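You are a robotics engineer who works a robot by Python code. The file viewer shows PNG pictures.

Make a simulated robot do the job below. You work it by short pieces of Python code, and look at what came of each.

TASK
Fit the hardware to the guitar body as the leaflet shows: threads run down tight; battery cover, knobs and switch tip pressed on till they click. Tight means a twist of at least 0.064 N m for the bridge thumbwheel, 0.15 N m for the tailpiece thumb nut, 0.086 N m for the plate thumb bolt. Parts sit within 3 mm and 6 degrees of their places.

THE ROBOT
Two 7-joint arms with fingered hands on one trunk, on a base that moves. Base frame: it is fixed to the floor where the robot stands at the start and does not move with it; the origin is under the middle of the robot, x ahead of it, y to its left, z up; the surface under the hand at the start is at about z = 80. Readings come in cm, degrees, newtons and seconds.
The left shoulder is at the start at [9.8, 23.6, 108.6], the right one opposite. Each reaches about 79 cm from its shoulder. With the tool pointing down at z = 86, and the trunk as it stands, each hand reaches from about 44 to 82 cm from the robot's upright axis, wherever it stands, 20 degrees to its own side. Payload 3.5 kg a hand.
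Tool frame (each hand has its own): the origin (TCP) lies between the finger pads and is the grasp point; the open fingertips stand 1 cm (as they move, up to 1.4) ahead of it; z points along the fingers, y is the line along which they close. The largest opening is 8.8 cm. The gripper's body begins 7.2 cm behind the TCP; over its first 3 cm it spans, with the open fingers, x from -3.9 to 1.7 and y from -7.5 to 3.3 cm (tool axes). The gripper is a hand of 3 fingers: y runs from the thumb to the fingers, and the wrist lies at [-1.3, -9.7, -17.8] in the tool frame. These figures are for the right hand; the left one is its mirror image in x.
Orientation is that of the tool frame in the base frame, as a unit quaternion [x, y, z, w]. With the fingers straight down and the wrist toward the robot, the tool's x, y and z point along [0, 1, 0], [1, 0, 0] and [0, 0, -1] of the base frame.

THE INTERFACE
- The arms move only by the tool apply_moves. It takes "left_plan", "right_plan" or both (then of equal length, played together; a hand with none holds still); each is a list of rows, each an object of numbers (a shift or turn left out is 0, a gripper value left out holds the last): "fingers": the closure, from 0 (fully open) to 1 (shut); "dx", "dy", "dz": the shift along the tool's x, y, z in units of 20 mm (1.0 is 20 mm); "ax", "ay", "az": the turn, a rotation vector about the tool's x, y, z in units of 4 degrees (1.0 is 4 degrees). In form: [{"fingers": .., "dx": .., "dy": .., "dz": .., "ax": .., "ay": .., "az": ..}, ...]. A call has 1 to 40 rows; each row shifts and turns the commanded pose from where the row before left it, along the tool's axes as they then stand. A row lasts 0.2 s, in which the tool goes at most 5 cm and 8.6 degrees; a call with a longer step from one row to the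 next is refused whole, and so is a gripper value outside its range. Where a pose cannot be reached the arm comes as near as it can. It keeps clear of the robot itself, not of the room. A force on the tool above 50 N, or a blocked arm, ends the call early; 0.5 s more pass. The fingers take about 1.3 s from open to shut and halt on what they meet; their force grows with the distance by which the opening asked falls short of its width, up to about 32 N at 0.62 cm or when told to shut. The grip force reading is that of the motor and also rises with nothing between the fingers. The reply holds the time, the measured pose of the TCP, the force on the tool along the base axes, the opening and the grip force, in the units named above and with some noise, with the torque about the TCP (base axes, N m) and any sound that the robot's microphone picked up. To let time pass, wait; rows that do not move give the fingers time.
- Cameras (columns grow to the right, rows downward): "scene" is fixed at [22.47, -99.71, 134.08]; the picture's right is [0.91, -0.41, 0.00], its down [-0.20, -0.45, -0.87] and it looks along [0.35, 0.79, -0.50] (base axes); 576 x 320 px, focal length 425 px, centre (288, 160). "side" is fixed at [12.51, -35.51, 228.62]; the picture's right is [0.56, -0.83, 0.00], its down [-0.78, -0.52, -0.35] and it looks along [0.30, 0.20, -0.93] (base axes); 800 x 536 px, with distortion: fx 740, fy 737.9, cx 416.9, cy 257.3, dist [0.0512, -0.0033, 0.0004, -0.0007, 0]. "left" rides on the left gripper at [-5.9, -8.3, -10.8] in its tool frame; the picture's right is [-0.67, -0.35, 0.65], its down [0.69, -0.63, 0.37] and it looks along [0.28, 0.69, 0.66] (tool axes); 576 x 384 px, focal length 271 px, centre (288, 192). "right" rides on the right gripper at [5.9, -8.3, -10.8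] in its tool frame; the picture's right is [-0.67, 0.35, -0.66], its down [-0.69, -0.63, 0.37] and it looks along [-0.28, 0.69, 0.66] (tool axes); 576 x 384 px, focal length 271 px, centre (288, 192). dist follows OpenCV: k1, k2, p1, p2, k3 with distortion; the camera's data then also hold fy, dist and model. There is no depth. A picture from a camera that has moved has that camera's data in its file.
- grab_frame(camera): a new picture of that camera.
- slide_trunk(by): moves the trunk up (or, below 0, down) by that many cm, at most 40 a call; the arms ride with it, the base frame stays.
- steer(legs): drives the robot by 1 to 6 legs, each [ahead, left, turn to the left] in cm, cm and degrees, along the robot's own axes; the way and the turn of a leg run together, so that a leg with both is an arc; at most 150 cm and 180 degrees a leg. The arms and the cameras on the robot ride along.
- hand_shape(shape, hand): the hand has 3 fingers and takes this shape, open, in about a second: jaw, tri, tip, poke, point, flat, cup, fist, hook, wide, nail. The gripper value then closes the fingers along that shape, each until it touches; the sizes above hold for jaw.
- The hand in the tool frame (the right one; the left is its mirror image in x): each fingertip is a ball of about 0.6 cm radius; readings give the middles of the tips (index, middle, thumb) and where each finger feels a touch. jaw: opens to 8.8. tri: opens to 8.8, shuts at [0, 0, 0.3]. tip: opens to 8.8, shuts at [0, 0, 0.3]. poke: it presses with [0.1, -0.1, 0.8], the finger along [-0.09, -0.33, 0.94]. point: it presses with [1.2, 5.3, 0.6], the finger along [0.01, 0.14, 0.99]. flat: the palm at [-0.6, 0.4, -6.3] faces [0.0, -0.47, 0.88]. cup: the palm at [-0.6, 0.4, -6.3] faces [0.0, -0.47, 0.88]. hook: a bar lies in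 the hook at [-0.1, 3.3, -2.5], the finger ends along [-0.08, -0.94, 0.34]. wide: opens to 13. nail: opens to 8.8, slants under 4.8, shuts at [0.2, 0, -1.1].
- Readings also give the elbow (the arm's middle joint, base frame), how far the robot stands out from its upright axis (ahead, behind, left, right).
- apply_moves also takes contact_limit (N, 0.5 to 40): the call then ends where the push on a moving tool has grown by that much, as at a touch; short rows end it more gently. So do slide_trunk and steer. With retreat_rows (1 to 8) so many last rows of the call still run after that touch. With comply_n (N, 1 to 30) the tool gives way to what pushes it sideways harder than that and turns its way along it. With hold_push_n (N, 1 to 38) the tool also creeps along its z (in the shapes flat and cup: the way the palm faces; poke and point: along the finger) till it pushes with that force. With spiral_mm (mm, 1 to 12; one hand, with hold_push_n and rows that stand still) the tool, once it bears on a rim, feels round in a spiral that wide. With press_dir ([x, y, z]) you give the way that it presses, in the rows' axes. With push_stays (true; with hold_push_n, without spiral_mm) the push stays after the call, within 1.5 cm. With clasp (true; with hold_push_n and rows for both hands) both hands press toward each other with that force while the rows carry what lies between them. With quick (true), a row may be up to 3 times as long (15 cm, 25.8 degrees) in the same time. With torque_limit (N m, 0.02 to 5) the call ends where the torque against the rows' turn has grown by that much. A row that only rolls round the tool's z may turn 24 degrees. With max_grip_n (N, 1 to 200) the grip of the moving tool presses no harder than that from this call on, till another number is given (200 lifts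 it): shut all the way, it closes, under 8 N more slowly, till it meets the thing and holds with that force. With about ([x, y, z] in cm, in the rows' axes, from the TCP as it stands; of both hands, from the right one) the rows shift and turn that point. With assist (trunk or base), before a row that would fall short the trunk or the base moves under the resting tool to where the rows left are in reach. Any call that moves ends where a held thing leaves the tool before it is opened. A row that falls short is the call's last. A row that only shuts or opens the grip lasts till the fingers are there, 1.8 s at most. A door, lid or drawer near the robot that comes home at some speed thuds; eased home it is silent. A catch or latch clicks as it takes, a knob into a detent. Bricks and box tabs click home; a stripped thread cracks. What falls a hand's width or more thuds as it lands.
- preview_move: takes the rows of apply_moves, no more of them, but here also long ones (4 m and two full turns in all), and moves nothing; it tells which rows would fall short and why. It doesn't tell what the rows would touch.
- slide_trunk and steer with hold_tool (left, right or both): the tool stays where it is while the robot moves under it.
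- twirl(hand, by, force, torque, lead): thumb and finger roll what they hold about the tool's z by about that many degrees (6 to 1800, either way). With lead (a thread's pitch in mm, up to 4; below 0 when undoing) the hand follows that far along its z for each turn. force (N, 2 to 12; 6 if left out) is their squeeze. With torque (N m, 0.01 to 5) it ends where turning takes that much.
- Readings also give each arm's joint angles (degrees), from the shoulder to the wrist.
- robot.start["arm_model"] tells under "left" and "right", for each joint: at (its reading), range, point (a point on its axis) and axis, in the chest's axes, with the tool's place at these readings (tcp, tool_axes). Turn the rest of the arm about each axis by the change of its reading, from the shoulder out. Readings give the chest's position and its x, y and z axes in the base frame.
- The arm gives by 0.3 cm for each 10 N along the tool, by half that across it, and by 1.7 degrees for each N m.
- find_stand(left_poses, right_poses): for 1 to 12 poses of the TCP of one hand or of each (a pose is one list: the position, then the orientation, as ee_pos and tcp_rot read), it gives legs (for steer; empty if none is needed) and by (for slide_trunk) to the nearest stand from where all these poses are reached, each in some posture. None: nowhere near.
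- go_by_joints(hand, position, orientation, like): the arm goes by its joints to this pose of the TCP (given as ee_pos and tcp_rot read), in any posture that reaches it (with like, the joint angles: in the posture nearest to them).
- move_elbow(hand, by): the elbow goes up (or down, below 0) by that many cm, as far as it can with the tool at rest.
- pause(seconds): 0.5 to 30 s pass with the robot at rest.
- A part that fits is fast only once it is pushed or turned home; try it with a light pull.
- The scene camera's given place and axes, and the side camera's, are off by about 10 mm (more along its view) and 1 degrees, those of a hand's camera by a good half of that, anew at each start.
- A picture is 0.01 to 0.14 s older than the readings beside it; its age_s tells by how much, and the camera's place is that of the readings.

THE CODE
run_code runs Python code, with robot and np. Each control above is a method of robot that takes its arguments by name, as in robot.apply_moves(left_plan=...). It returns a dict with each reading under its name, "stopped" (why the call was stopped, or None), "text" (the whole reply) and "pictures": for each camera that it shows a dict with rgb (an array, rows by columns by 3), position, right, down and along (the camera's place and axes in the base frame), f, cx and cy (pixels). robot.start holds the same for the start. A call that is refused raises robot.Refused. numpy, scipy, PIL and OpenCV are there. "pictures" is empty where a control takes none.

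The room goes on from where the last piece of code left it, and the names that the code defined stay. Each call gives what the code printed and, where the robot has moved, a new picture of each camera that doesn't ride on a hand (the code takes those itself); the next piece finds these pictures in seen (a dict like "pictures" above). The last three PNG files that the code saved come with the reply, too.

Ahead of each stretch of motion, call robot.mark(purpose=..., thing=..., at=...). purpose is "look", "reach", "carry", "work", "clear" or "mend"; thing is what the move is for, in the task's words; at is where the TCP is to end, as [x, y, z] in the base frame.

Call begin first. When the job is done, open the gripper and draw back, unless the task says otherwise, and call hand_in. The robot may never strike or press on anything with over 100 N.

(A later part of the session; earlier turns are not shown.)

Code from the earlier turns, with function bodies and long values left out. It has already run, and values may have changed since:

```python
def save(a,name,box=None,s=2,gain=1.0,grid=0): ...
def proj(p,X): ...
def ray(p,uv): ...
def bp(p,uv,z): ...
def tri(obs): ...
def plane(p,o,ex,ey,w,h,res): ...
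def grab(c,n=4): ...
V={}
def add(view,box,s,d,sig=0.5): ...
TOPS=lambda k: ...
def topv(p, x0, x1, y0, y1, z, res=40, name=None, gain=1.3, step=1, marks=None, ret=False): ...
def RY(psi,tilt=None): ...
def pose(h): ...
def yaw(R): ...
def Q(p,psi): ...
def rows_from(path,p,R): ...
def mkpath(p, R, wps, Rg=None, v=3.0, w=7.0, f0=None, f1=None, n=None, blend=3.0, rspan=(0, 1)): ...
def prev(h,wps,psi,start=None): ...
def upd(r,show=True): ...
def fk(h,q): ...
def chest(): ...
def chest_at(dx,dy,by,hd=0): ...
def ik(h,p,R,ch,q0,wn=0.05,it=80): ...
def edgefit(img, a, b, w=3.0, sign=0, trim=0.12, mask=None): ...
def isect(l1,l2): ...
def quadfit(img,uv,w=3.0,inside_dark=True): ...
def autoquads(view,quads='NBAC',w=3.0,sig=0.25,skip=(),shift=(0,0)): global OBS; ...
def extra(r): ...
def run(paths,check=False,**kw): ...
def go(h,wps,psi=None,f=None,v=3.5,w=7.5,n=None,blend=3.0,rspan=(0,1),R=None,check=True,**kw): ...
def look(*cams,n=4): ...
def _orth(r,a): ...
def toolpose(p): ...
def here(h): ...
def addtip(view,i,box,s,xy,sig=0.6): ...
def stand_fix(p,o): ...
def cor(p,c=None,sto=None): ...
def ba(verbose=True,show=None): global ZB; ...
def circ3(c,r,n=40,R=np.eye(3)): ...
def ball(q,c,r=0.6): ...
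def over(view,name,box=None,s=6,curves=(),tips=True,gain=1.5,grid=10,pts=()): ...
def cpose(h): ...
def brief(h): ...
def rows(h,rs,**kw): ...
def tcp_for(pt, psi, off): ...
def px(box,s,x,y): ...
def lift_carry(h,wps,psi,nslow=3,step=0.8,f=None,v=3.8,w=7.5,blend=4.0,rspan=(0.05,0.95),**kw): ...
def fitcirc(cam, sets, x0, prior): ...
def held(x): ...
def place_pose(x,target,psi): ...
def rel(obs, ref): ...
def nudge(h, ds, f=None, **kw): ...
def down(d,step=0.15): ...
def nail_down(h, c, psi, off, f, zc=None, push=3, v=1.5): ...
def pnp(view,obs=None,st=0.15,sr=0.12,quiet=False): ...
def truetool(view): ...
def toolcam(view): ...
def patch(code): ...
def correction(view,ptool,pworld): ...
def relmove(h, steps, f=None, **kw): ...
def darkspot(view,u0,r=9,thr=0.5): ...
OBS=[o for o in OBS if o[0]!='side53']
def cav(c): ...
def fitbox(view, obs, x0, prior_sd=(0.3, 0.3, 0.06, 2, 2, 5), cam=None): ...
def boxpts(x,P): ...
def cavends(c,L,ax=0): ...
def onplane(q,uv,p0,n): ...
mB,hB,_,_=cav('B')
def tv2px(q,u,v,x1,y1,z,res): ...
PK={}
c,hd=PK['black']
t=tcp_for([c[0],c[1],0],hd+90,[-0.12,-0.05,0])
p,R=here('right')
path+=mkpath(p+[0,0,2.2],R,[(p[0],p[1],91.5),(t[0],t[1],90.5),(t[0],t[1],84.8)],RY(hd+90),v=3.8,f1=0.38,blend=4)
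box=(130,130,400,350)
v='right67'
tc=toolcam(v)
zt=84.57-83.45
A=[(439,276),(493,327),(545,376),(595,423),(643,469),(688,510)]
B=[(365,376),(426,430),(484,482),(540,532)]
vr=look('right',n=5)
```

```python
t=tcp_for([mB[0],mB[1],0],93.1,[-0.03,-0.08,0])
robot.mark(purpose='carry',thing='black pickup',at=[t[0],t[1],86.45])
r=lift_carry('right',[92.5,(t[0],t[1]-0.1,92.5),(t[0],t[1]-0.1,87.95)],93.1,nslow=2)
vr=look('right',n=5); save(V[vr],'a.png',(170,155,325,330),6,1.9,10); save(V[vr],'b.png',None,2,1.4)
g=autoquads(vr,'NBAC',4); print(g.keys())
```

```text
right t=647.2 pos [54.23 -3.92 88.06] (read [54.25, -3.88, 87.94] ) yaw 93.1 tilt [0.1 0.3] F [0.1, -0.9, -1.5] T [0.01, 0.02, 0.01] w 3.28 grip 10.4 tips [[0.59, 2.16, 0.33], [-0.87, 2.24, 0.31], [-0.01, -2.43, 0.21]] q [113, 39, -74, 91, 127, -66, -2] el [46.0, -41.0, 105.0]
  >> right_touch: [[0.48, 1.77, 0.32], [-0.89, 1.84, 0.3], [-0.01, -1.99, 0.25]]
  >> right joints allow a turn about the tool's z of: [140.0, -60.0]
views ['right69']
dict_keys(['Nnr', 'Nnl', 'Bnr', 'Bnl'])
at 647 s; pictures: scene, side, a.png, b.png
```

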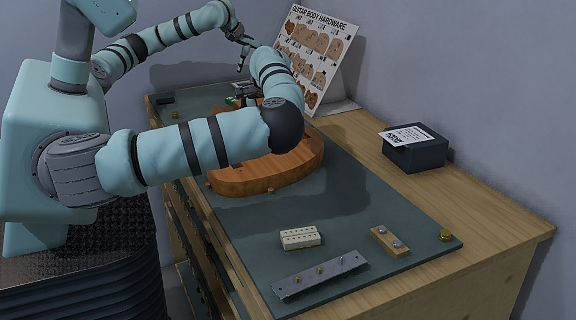

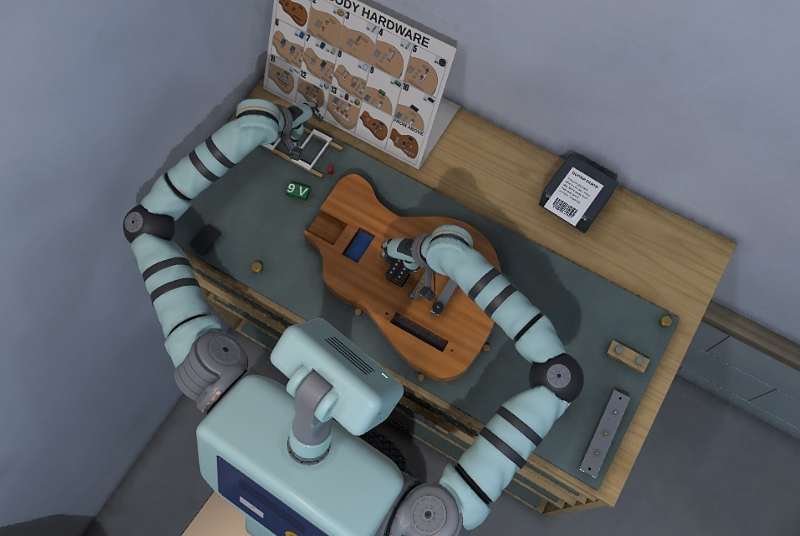

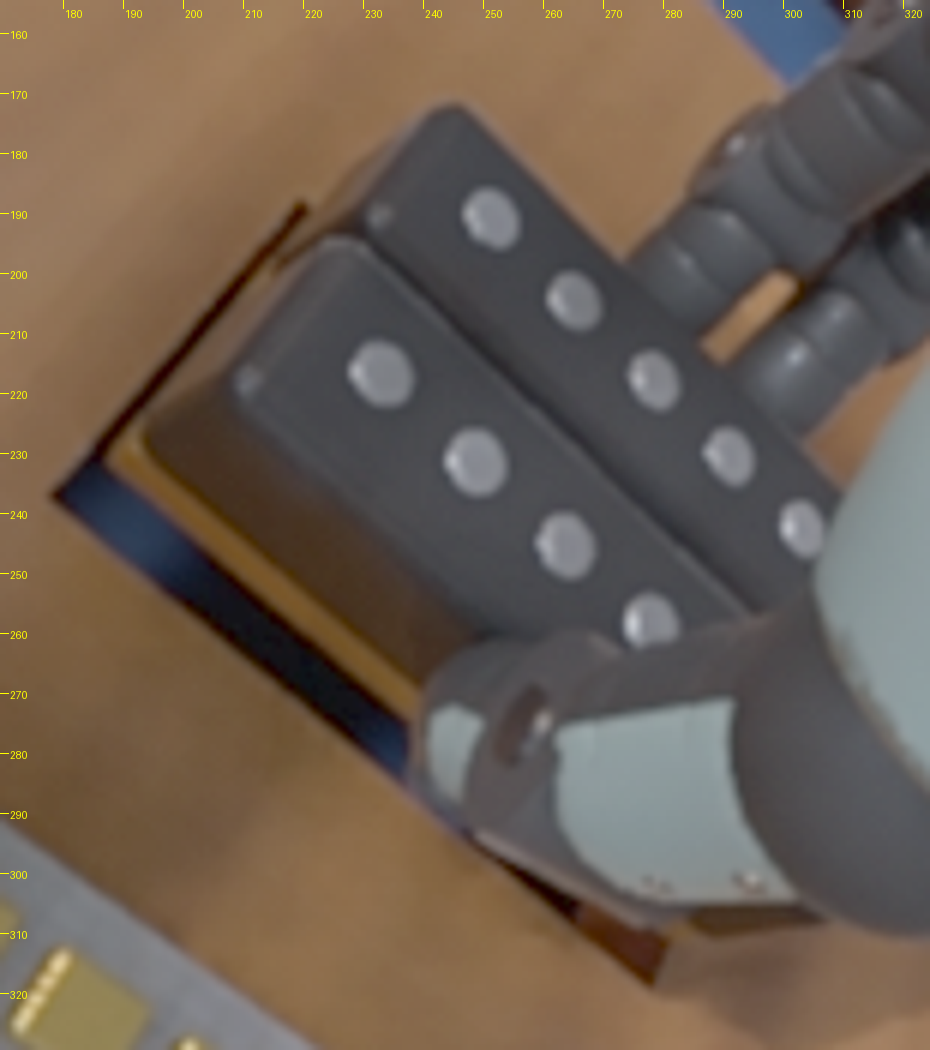

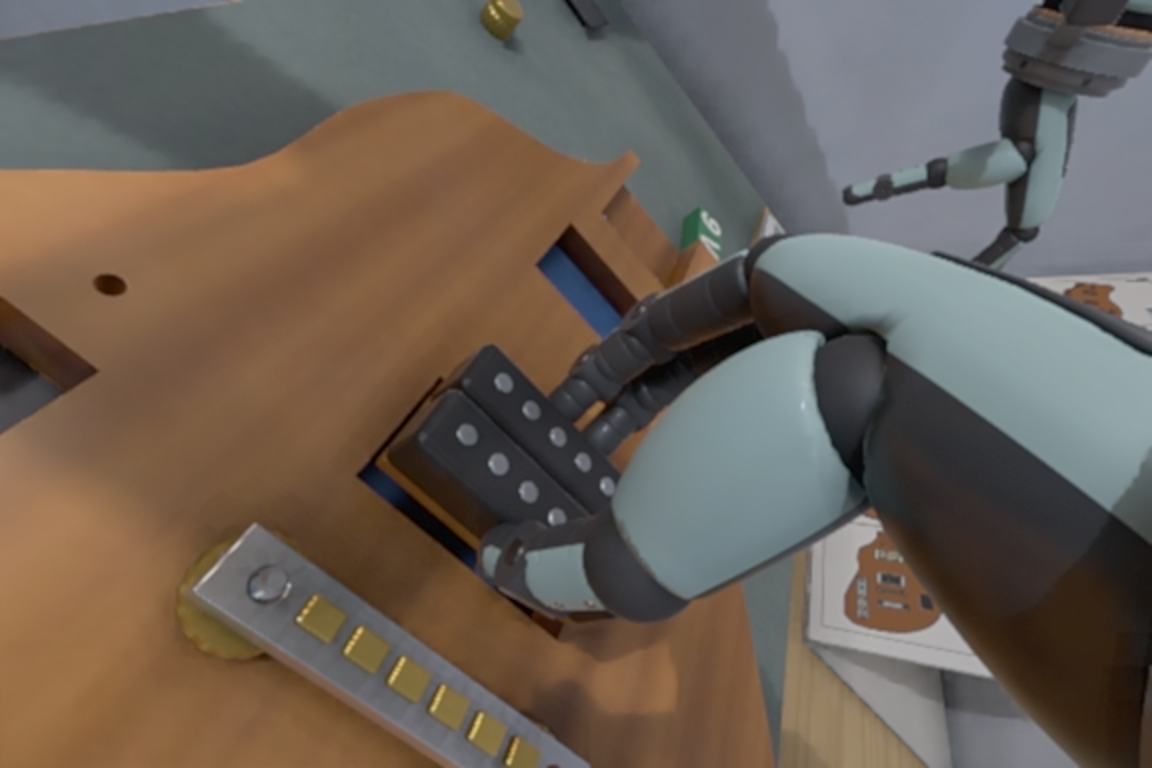

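```python
box=(170,155,325,330); v='right69'
add(v,box,6,{'Bfr':(656,990)},0.5); add(v,(0,0),2,{'HL':(110,284),'Cfl':(96,371)},0.6)
pnp(v)
def poles(A,B): return [((2.55-1.02*i,0.955,0),u) for i,u in enumerate(A)]+[((2.55-1.02*i,-0.955,0),u) for i,u in enumerate(B)]
A=[px(box,6,*u) for u in [(491,218),(574,300),(654,380),(729,457),(803,529)]]; B=[px(box,6,*u) for u in [(381,373),(476,462),(566,545),(651,624)]]
x=fitbox(v,poles(A,B)+[((3.35,-1.8,2.08),px(box,6,100,459))],[0,-0.08,-0.15,0,0,0],(0.3,0.3,0.1,2,2,5))
P=boxpts(x,[(3.35,0,2.08),(-3.35,0,2.08)]); w=cavends('B',3.35); d,a=correction(v,P,[w[1],w[0]])
P=boxpts(x,[(3.35,0,0),(-3.35,0,0)]); correction(v,P,[w[1],w[0]])
```

```text
right69 pnp shift [-0.06  0.2  -0.13] rot [-0.    0.02  0.11] res {'Nnr': [-0.0, -0.0], 'Nnl': [0.3, -0.4], 'Bnr': [0.4, -0.5], 'Bnl': [-2.1, 2.5], 'Bfr': [-0.2, 0.6], 'HL': [-0.4, -0.2], 'Cfl': [1.1, -0.4]}
fit [ 0.01 -0.19 -0.18  1.42  1.51 -0.09] sd [0.02 0.03 0.04 0.65 0.56 0.38] res [-0.2 -0.6 -0.2 -0.2 -0.2 -0.1 -0.  -0.1 -0.2  0.2 -0.1 -0.2 -0.1 -0.1 -0.   0.3  0.2  0.7  0.9  0.1]
now [[50.77, -4.14, 86.11], [57.46, -3.77, 85.95]] want [[50.92, -4.17, 85.46], [57.61, -3.81, 85.46]] shift [ 0.14 -0.04  0.  ] turn -0.04
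now [[50.82, -4.09, 88.19], [57.51, -3.73, 88.03]] want [[50.92, -4.17, 85.46], [57.61, -3.81, 85.46]] shift [ 0.1  -0.08  0.  ] turn -0.04
at 647 s; pictures: none, as the robot has not moved
```

```python
OBS=[o for o in OBS if not(o[0]==v and o[1]=='Bnl')]; pnp(v)
P=boxpts(x,[(3.35,0,2.08),(-3.35,0,2.08)]); d,a=correction(v,P,[w[1],w[0]])
r=relmove('right',[((d[0],d[1],-0.2),a)]+[((0,0,-0.14),0)]*4+[((0,0,-0.2),0)]*4,contact_limit=2.2)
vr=look('right',n=4); save(V[vr],'a.png',(170,155,325,330),5,1.9,10)
```

```text
right69 pnp shift [-0.06  0.2  -0.11] rot [0.   0.01 0.1 ] res {'Nnr': [-0.2, 0.1], 'Nnl': [0.1, -0.2], 'Bnr': [0.1, -0.3], 'Bfr': [-0.6, 0.7], 'HL': [-0.6, 0.0], 'Cfl': [0.9, -0.1]}
now [[50.77, -4.13, 86.14], [57.46, -3.76, 85.97]] want [[50.92, -4.17, 85.46], [57.61, -3.81, 85.46]] shift [ 0.14 -0.04  0.  ] turn -0.05
right t=648.9 pos [54.27 -4.03 87.34] (read [54.35, -4.06, 87.31] ) yaw 93.2 tilt [0.2 0.2] F [-1.8, -0.5, -0.5] T [0.03, 0.0, 0.05] w 3.28 grip 9.3 tips [[0.59, 2.21, 0.26], [-0.87, 2.24, 0.31], [0.07, -2.41, 0.18]] q [112, 39, -74, 91, 126, -66, -2] el [46.0, -41.0, 104.0]
  >> right_touch: [[0.58, 1.82, 0.31], [-0.94, 1.79, 0.22], [0.02, -1.95, 0.27]]
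  >> right joints allow a turn about the tool's z of: [130.0, -60.0]
  >> stopped in row 6 (right hand): the force on the tool changed by as much as was asked; the commanded pose now lies on the row's line, as far along as the tool got
views ['right70']
at 649 s; pictures: scene, side, a.png
```

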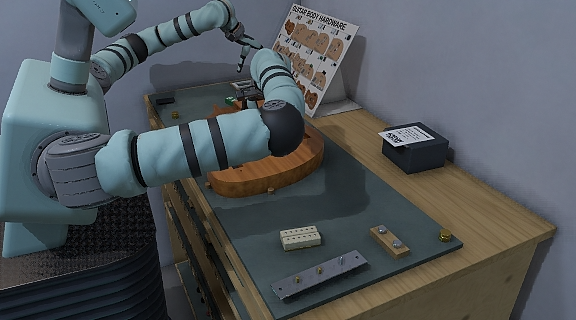

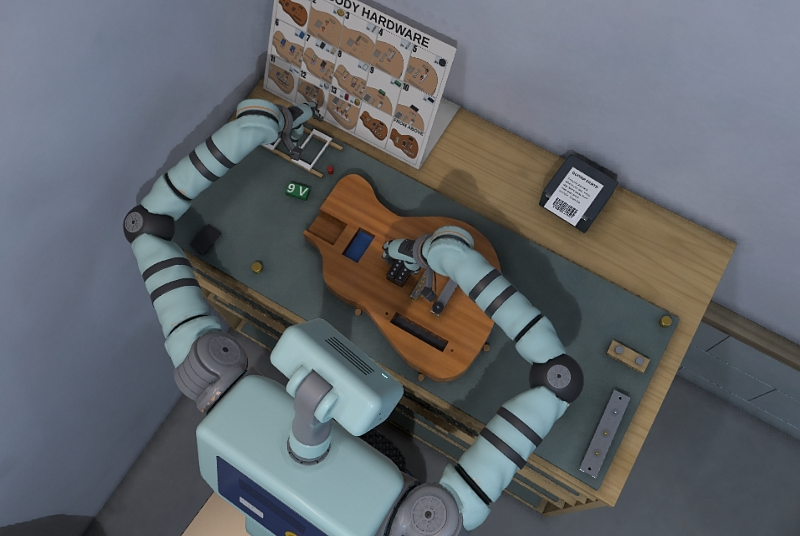

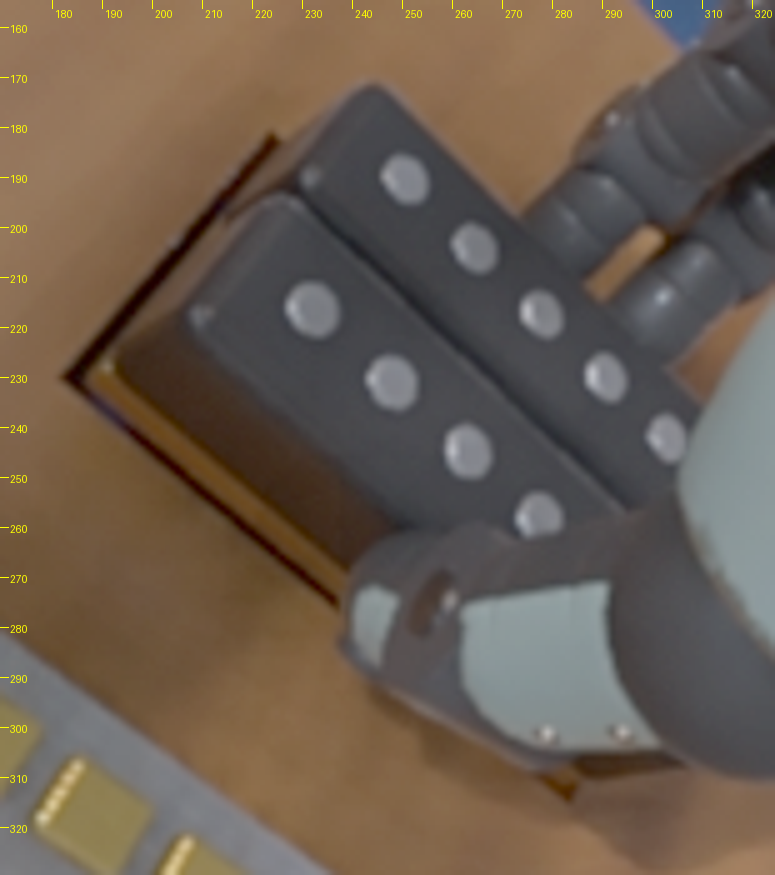

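```python
v='right70'; g=autoquads(v,'NAC',3); add(v,box,5,{'Bnr':(61,377),'Bfr':(572,803),'Bnl':(273,131)},0.5); pnp(v)
A=[px(box,5,*u) for u in [(405,179),(475,247),(541,314),(605,377),(667,438)]]; B=[px(box,5,*u) for u in [(313,309),(392,382),(468,451),(539,517)]]
x=fitbox(v,poles(A,B)+[((3.35,-1.8,2.08),px(box,5,82,379))],[0,-0.08,-0.15,0,0,0],(0.3,0.3,0.1,2,2,5))
P=boxpts(x,[(3.35,0,2.08),(-3.35,0,2.08)]); d,a=correction(v,P,[w[1],w[0]])
save(V[v],'a.png',(260,290,320,330),16,2.0,10)
```

```text
right70 pnp shift [0.03 0.13 0.11] rot [0.02 0.07 0.1 ] res {'Nnr': [-0.1, 0.2], 'Nnl': [0.4, -0.2], 'Bnr': [0.1, 0.0], 'Bfr': [-0.4, 0.0], 'Bnl': [0.1, -0.2]}
fit [ 0.05 -0.16 -0.15  0.98  1.21 -0.11] sd [0.02 0.03 0.04 0.65 0.57 0.38] res [-0.1 -0.5 -0.1 -0.2 -0.  -0.2 -0.1  0.  -0.2  0.1 -0.2 -0.3 -0.1 -0.1 -0.1  0.3  0.1  0.6  0.7  0.3]
now [[50.89, -4.27, 85.59], [57.58, -3.89, 85.47]] want [[50.92, -4.17, 85.46], [57.61, -3.81, 85.46]] shift [0.03 0.09 0.  ] turn -0.15
at 649 s; pictures: a.png
```

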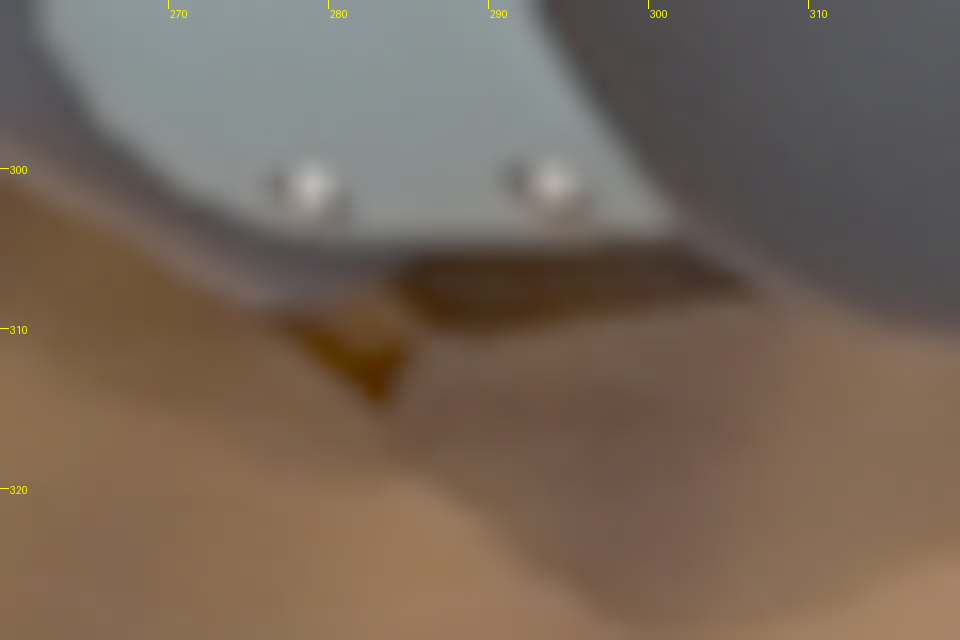

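```python
r=upd(robot.pause(seconds=1.0)); brief('right'); extra(r)
vs=look('side','left',n=6)
topv(V[vs[0]],48,60,-10,2,85.46,res=70,name='a.png',gain=1.6)
save(V[vs[1]],'b.png',None,2,1.4)
```

```text
right t=649.9 pos [54.27 -4.03 87.35] (read [54.34, -4.05, 87.32] ) yaw 93.3 tilt [0.2 0.2] F [-1.2, 0.7, -0.3] T [0.02, 0.01, 0.04] w 3.34 grip 9.9 tips [[0.41, 2.11, 0.27], [-0.77, 2.22, 0.33], [0.0, -2.4, 0.21]] q [112, 39, -74, 91, 126, -66, -2] el [46.0, -41.0, 104.0]
  >> left_mean force: [-0.29, 0.1, -0.1]
  >> right_mean force: [-2.13, -0.22, -0.21]
  >> right_touch: [[0.33, 1.75, 0.31], [-0.79, 1.76, 0.34], [0.03, -2.02, 0.23]]
views ['side71', 'left71']
at 650 s; pictures: scene, side, a.png, b.png
```

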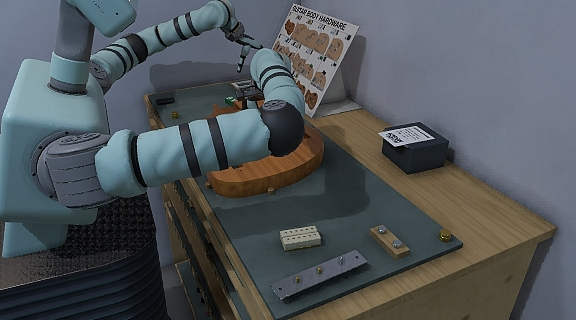

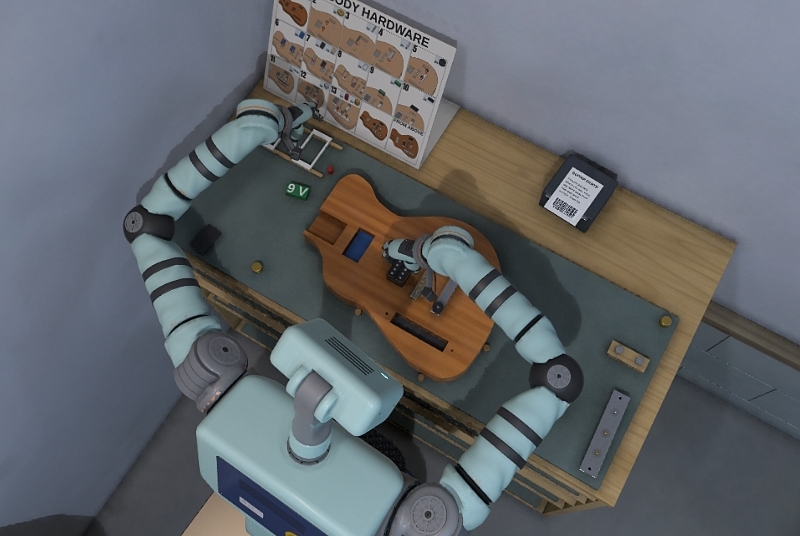

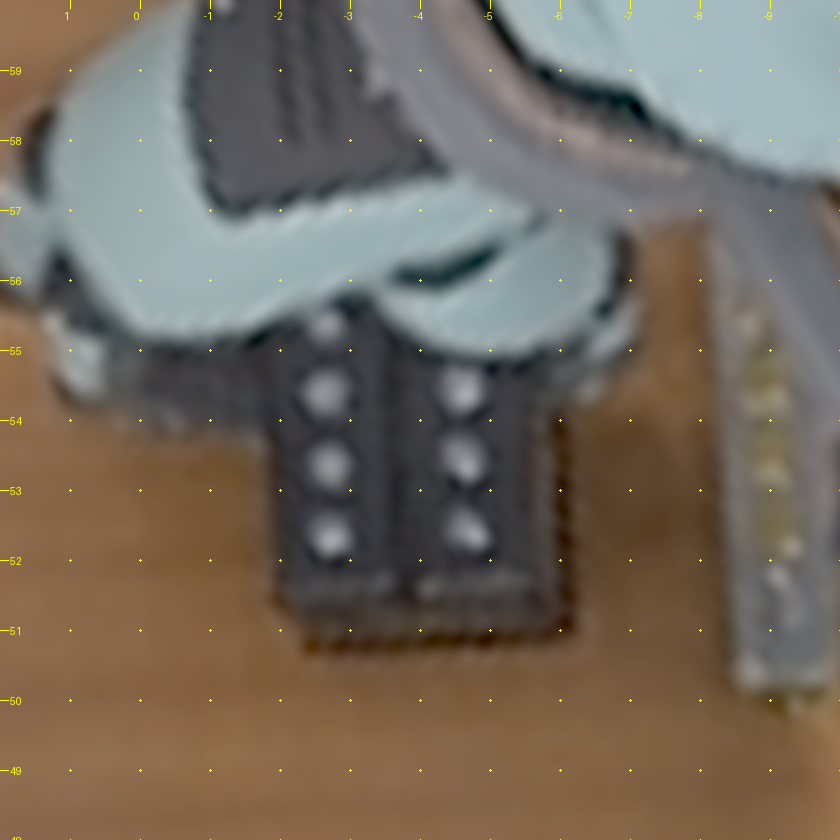

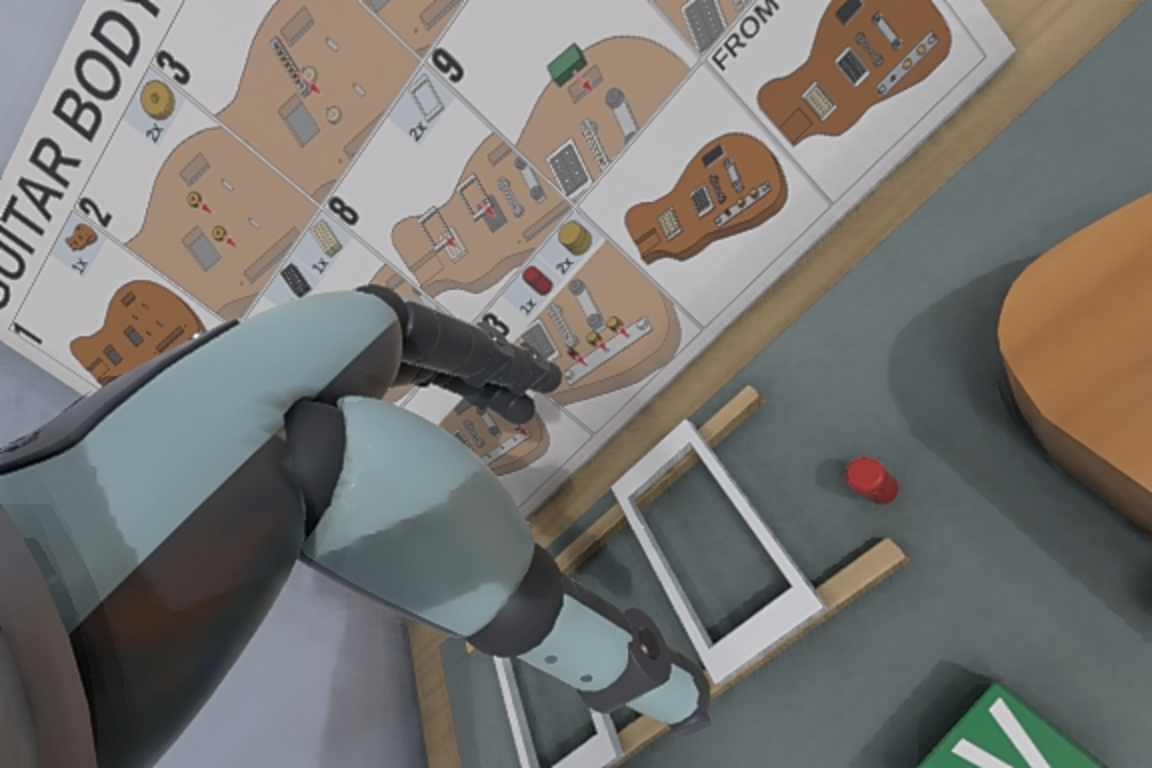

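```python
r=relmove('right',[((-0.09,0.0,0.0),0),((0,0,-0.1),0)]+[((0,0,-0.16),0)]*5,contact_limit=3.0)
vr=look('right',n=4); save(V[vr],'a.png',(170,155,325,330),5,1.9,10)
```

```text
right t=651.6 pos [54.26 -4.03 86.48] (read [54.27, -3.94, 86.43] ) yaw 93.1 tilt [0.1 0.3] F [0.7, -1.2, -0.3] T [-0.02, 0.03, 0.02] w 3.34 grip 10.5 tips [[0.41, 2.11, 0.27], [-0.77, 2.22, 0.33], [0.0, -2.4, 0.21]] q [111, 39, -74, 92, 125, -65, -2] el [46.0, -41.0, 104.0]
  >> right_touch: [[0.46, 1.88, 0.34], [-0.81, 1.82, 0.3], [0.02, -2.01, 0.24]]
  >> right joints allow a turn about the tool's z of: [130.0, -60.0]
views ['right72']
at 652 s; pictures: scene, side, a.png
```

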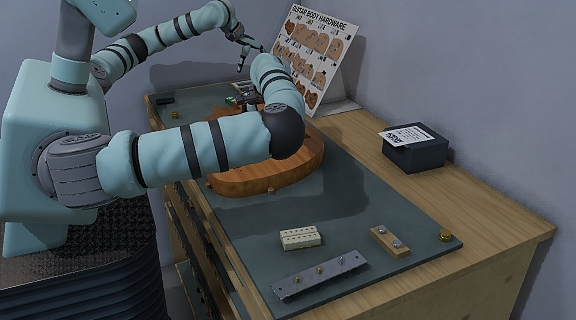

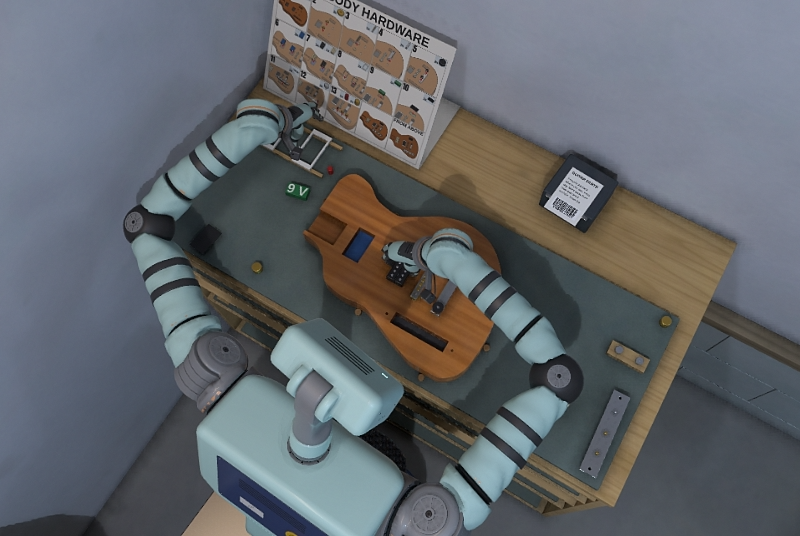

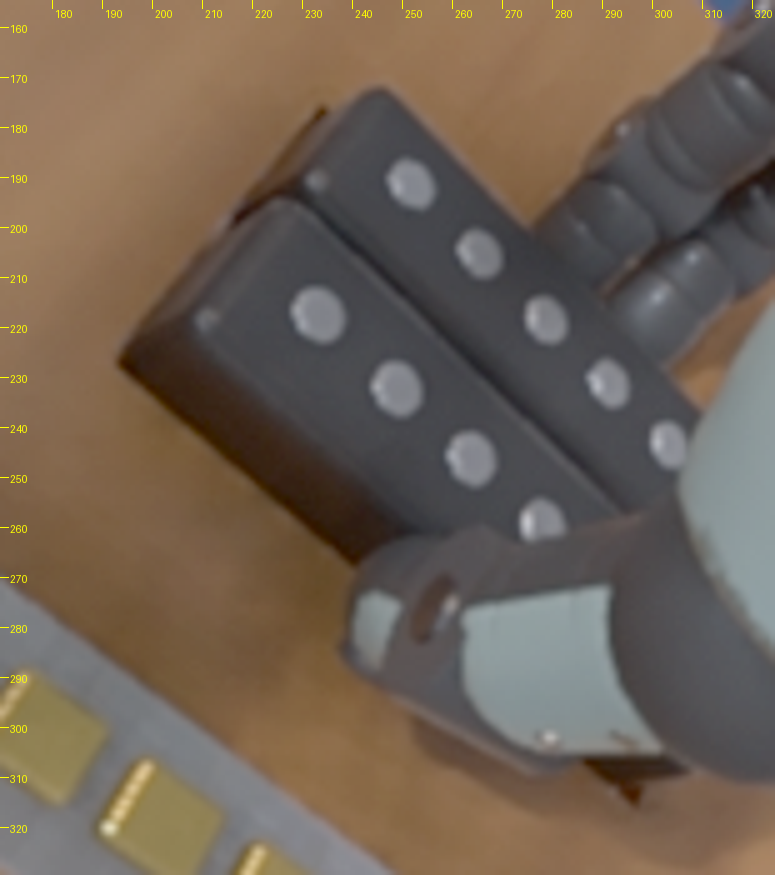

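```python
r=rows('right',[dict(fingers=0.46),{},{}])
vr=look('right',n=4); save(V[vr],'a.png',(170,155,325,330),5,1.9,10)
v=vr; g=autoquads(v,'NAC',3); print(g.keys())
```

```text
right t=653.2 pos [54.2  -3.94 86.54] (read [54.22, -3.97, 86.43] ) yaw 93.1 tilt [0.3 0.3] F [-0.7, -0.5, 0.0] T [0.02, -0.03, 0.02] w 4.71 grip 0.0 tips [[0.55, 2.82, 0.31], [-1.06, 3.07, 0.3], [-0.06, -3.05, 0.3]] q [111, 39, -74, 92, 125, -64, -2] el [46.0, -41.0, 104.0]
  >> left_mean force: [0.02, 0.14, 0.23]
  >> right_mean force: [-0.11, 0.06, -0.39]
  >> right joints allow a turn about the tool's z of: [130.0, -60.0]
views ['right73']
dict_keys(['Nnr', 'Nnl'])
at 653 s; pictures: scene, side, a.png
```

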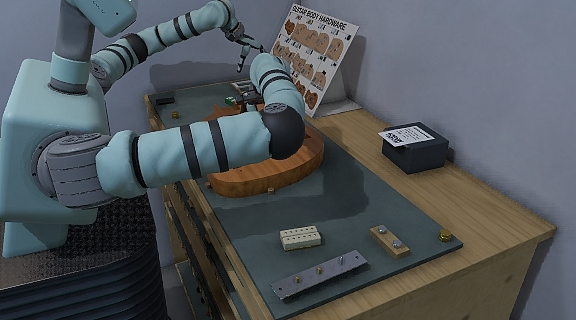

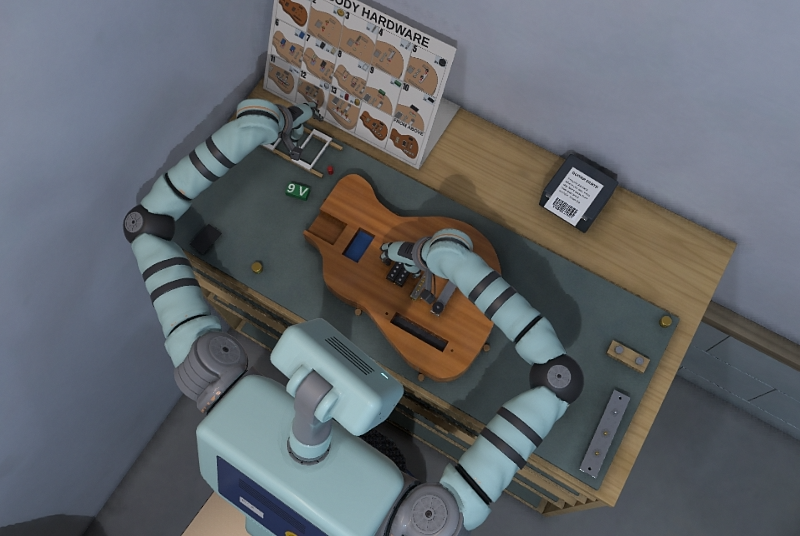

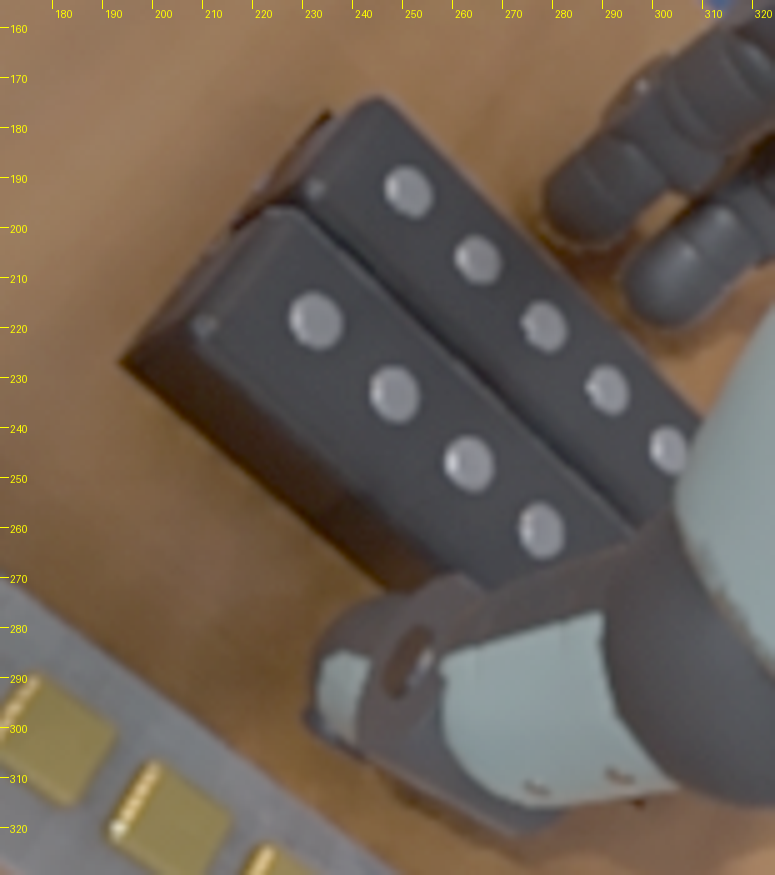

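```python
add(v,box,5,{'Bnr':(117,362),'Bfr':(640,807),'Bnl':(328,108)},0.5); pnp(v)
A=[px(box,5,*u) for u in [(408,191),(477,259),(544,326),(607,389),(670,450)]]; B=[px(box,5,*u) for u in [(316,320),(394,394),(469,463),(541,530)]]
x=fitbox(v,poles(A,B),[0,-0.08,0,0,0,0],(0.3,0.3,0.3,2,2,5))
tp,R=truetool(v); print([(tp+R@p).round(2) for p in boxpts(x,[(3.4,1.8,0),(3.4,-1.8,0),(-3.4,1.8,0),(-3.4,-1.8,0)])])
c,hd=PK['cream']; t=tcp_for([c[0],c[1],0],hd+90,[-0.1,-0.05,0])
robot.mark(purpose='reach',thing='cream pickup',at=[t[0],t[1],83.3])
p,R=here('right')
path=[(p+[0,0,0.8],R,None),(p+[0,0,2.2],R,None)]
path+=mkpath(p+[0,0,2.2],R,[(p[0],p[1],91.5),(t[0],t[1],90.0),(t[0],t[1],84.8)],RY(hd+90),v=3.8,f1=0.38,blend=4)
r=run({'right':path},True)
vr=look('right',n=5); over(vr,'b.png',(130,130,400,350),4,gain=1.2)
```

```text
right73 pnp shift [-0.06  0.06 -0.02] rot [-0.01  0.02  0.06] res {'Nnr': [0.1, 0.0], 'Nnl': [0.1, 0.1], 'Bnr': [0.1, -0.1], 'Bfr': [-0.2, 0.0], 'Bnl': [-0.2, -0.1]}
fit [-0.11 -0.13 -0.    0.57  0.13  0.56] sd [0.03 0.05 0.07 0.78 0.69 0.41] res [ 0.1  0.   0.1  0.1 -0.  -0.1  0.1 -0.  -0.2 -0.  -0.1  0.1 -0.  -0.1  0.   0.   0.   0. ]
[array([50.78, -2.36, 86.51]), array([50.94, -5.95, 86.52]), array([57.58, -2.06, 86.52]), array([57.73, -5.66, 86.54])]
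right t=657.9 pos [ 49.6  -44.39  84.86] (read [49.58, -44.41, 84.69] ) yaw 81.0 tilt [ 0.1 -0.1] F [0.4, -0.7, 0.3] T [-0.04, 0.01, -0.01] w 5.37 grip 0.1 tips [[0.44, 3.31, 0.34], [-1.02, 3.26, 0.22], [-0.02, -3.31, 0.28]] q [79, 106, -63, 113, 155, -70, -46] el [23.0, -65.0, 107.0]
  >> right joints allow a turn about the tool's z of: [130.0, -20.0]
views ['right74']
at 658 s; pictures: scene, side, b.png
```

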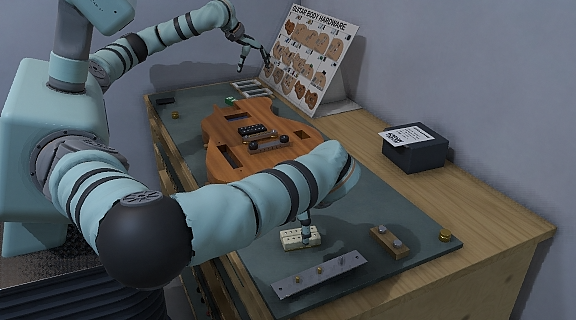

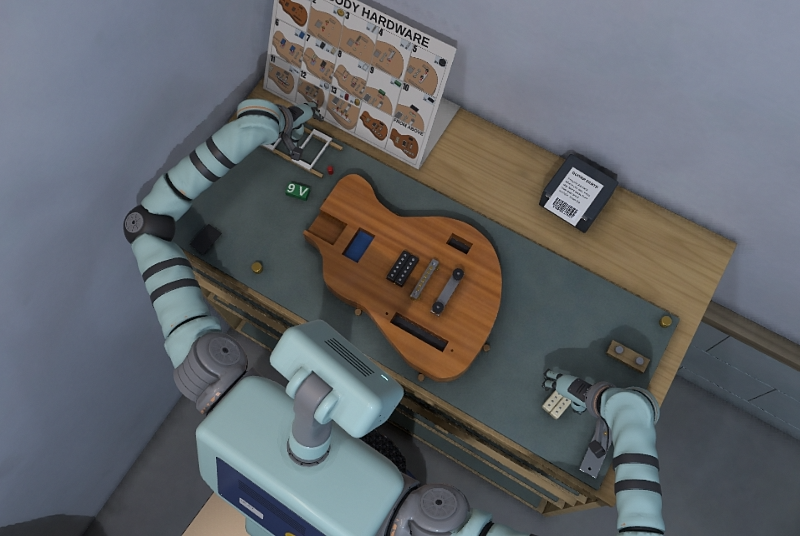

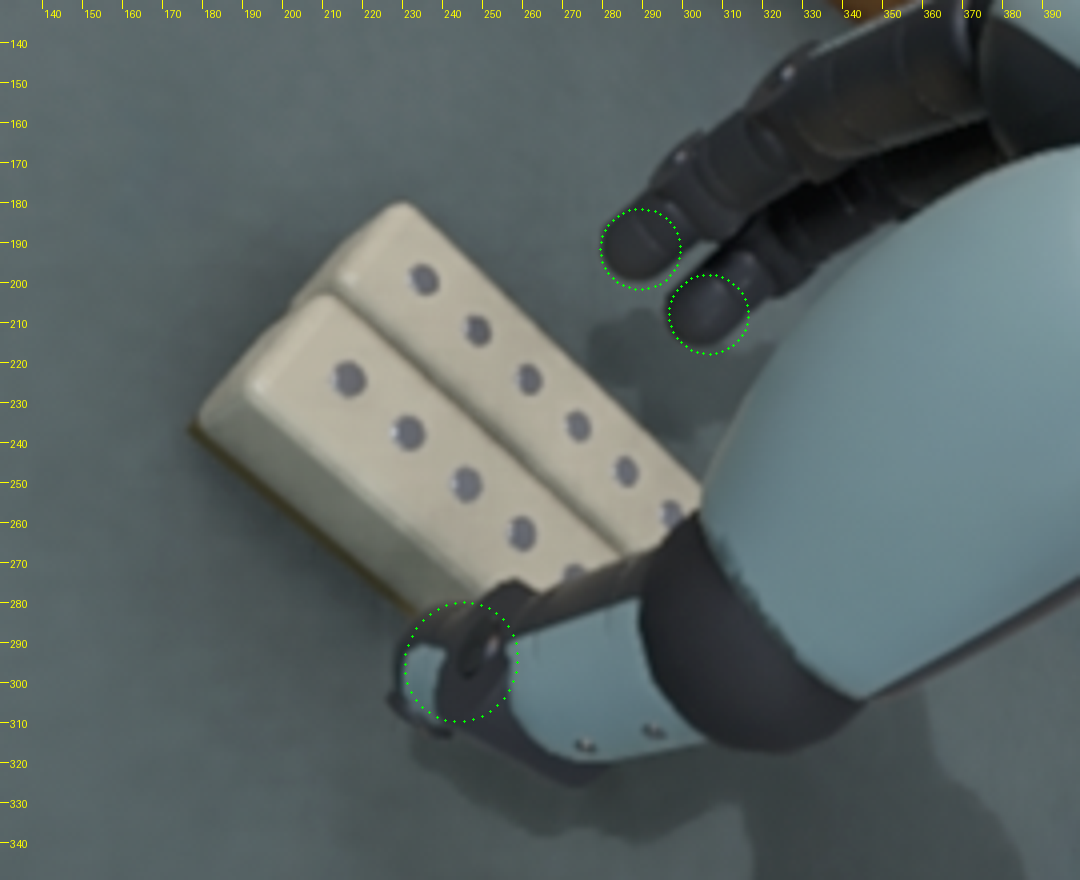

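```python
box=(130,130,400,350); v='right74'
A=[px(box,4,*u) for u in [(424,280),(478,331),(529,379),(578,426),(626,471),(671,515)]]; B=[px(box,4,*u) for u in [(349,379),(409,433),(467,484),(522,534)]]
x=fitbox(v,poles(A,B),[0,0,1.3,0,0,0],(0.3,0.3,0.3,0.3,0.3,5))
p,R=here('right'); d=R@np.array([x[0]+0.1,x[1]+0.05,0]); dz=x[2]+0.15; print(d,dz)
r=relmove('right',[((d[0],d[1],-dz*0.35),-x[5]),((0,0,-dz*0.4),0),((0,0,-dz*0.25),0)])
r=rows('right',[dict(fingers=1.0),{},{}],max_grip_n=10)
vr=look('right',n=5); over(vr,'b.png',(130,130,400,350),4,gain=1.2)
```

```text
fit [ 0.01 -0.02  1.41  0.03  0.02  0.29] sd [0.03 0.04 0.06 0.29 0.28 0.31] res [ 0.1 -0.  -0.1 -0.1 -0.   0.   0.1  0.  -0.1  0.1  0.2 -0.   0.   0.1 -0.  -0.  -0.1  0.1 -0.1 -0.1]
[-0.1   0.05 -0.  ] 1.559442557809879
right t=658.7 pos [ 49.56 -44.3   83.23] (read [49.38, -44.28, 83.16] ) yaw 80.5 tilt [-0.  -0.1] F [0.1, -0.3, -0.2] T [0.0, 0.02, 0.05] w 5.37 grip 0.0 tips [[0.44, 3.31, 0.34], [-1.02, 3.26, 0.22], [-0.02, -3.31, 0.28]] q [77, 105, -64, 114, 153, -67, -47] el [23.0, -65.0, 107.0]
  >> right joints allow a turn about the tool's z of: [130.0, -30.0]
right t=660.4 pos [ 49.56 -44.29  83.26] (read [49.38, -44.26, 83.19] ) yaw 80.5 tilt [ 0.  -0.1] F [-0.7, -0.2, 0.3] T [-0.01, 0.02, 0.01] w 3.32 grip 10.1 tips [[0.49, 2.05, 0.32], [-0.93, 2.24, 0.27], [0.02, -2.41, 0.22]] q [77, 105, -64, 114, 153, -67, -47] el [23.0, -65.0, 107.0]
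  >> left_mean force: [0.06, -0.01, -0.21]
  >> right_mean force: [0.18, -0.16, 0.03]
  >> right_touch: [[0.45, 1.78, 0.33], [-1.03, 1.9, 0.28], [0.01, -1.93, 0.19]]
  >> right joints allow a turn about the tool's z of: [130.0, -30.0]
views ['right75']
at 660 s; pictures: scene, side, b.png
```

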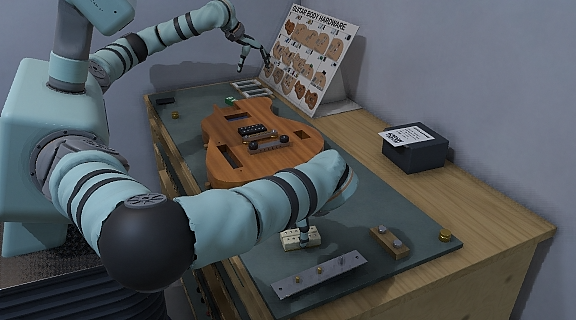

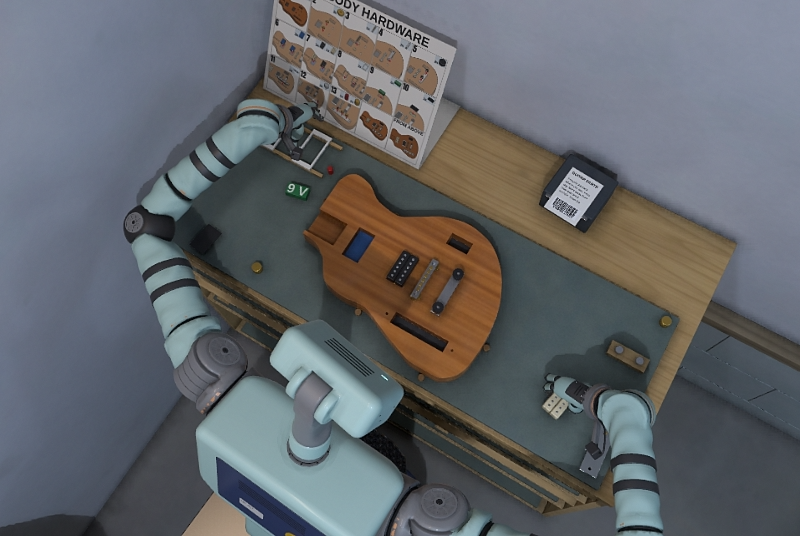

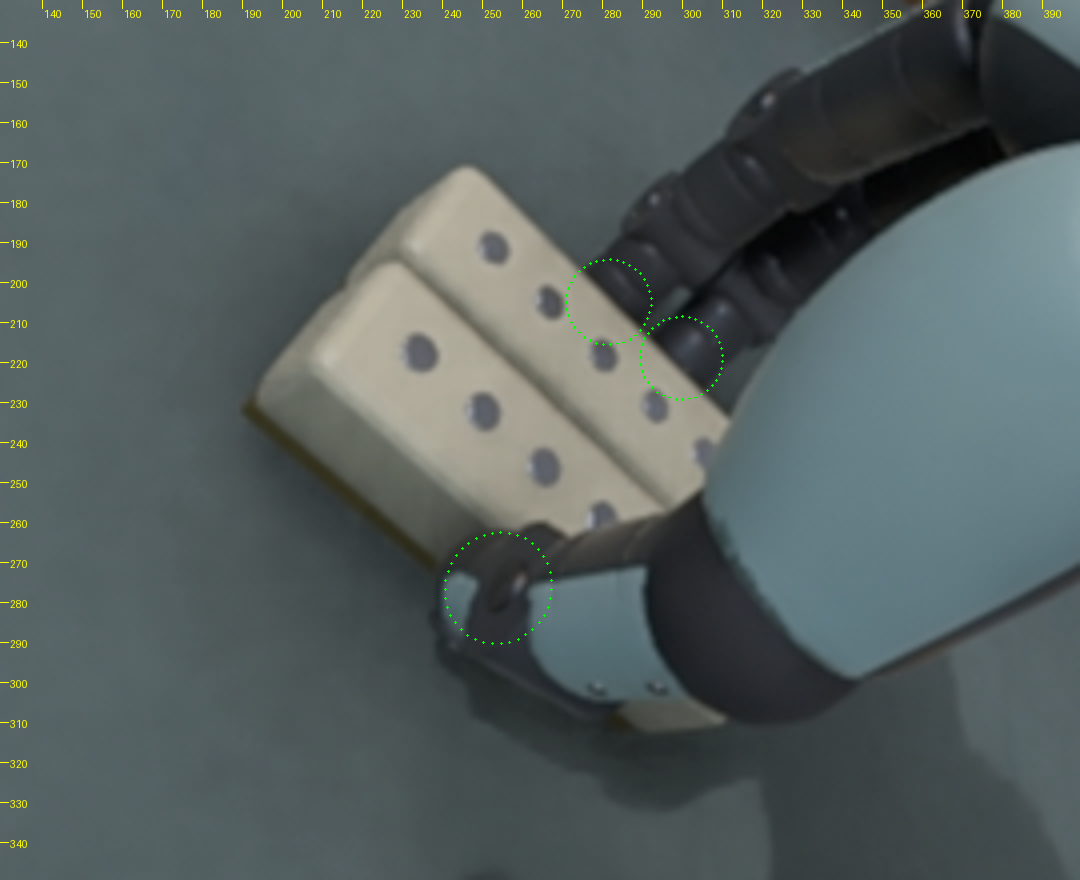

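```python
mN,hN,_,_=cav('N')
t=tcp_for([mN[0],mN[1],0],93.1,[-0.08,-0.12,0])
robot.mark(purpose='carry',thing='cream pickup',at=[t[0],t[1],86.45])
r=lift_carry('right',[92.5,(t[0],t[1]-0.15,92.5),(t[0],t[1]-0.15,87.8)],93.1,nslow=2)
vr=look('right',n=5); save(V[vr],'a.png',(170,155,325,330),6,1.4,10); save(V[vr],'b.png',None,2,1.4)
g=autoquads(vr,'NBAC',4); print(g)
```

```text
right t=666.0 pos [53.36  6.74 87.77] (read [53.44, 6.52, 87.76] ) yaw 93.5 tilt [-0.1 -0.1] F [0.4, 0.0, -1.4] T [0.02, 0.03, -0.04] w 3.3 grip 10.2 tips [[0.37, 2.05, 0.35], [-1.01, 2.14, 0.43], [0.02, -2.41, 0.22]] q [116, 20, -72, 73, 124, -68, 1] el [46.0, -31.0, 104.0]
  >> right_touch: [[0.4, 1.78, 0.33], [-0.93, 1.78, 0.36], [-0.03, -1.96, 0.26]]
  >> right joints allow a turn about the tool's z of: [80.0, -40.0]
views ['right76']
{}
at 666 s; pictures: scene, side, a.png, b.png
```

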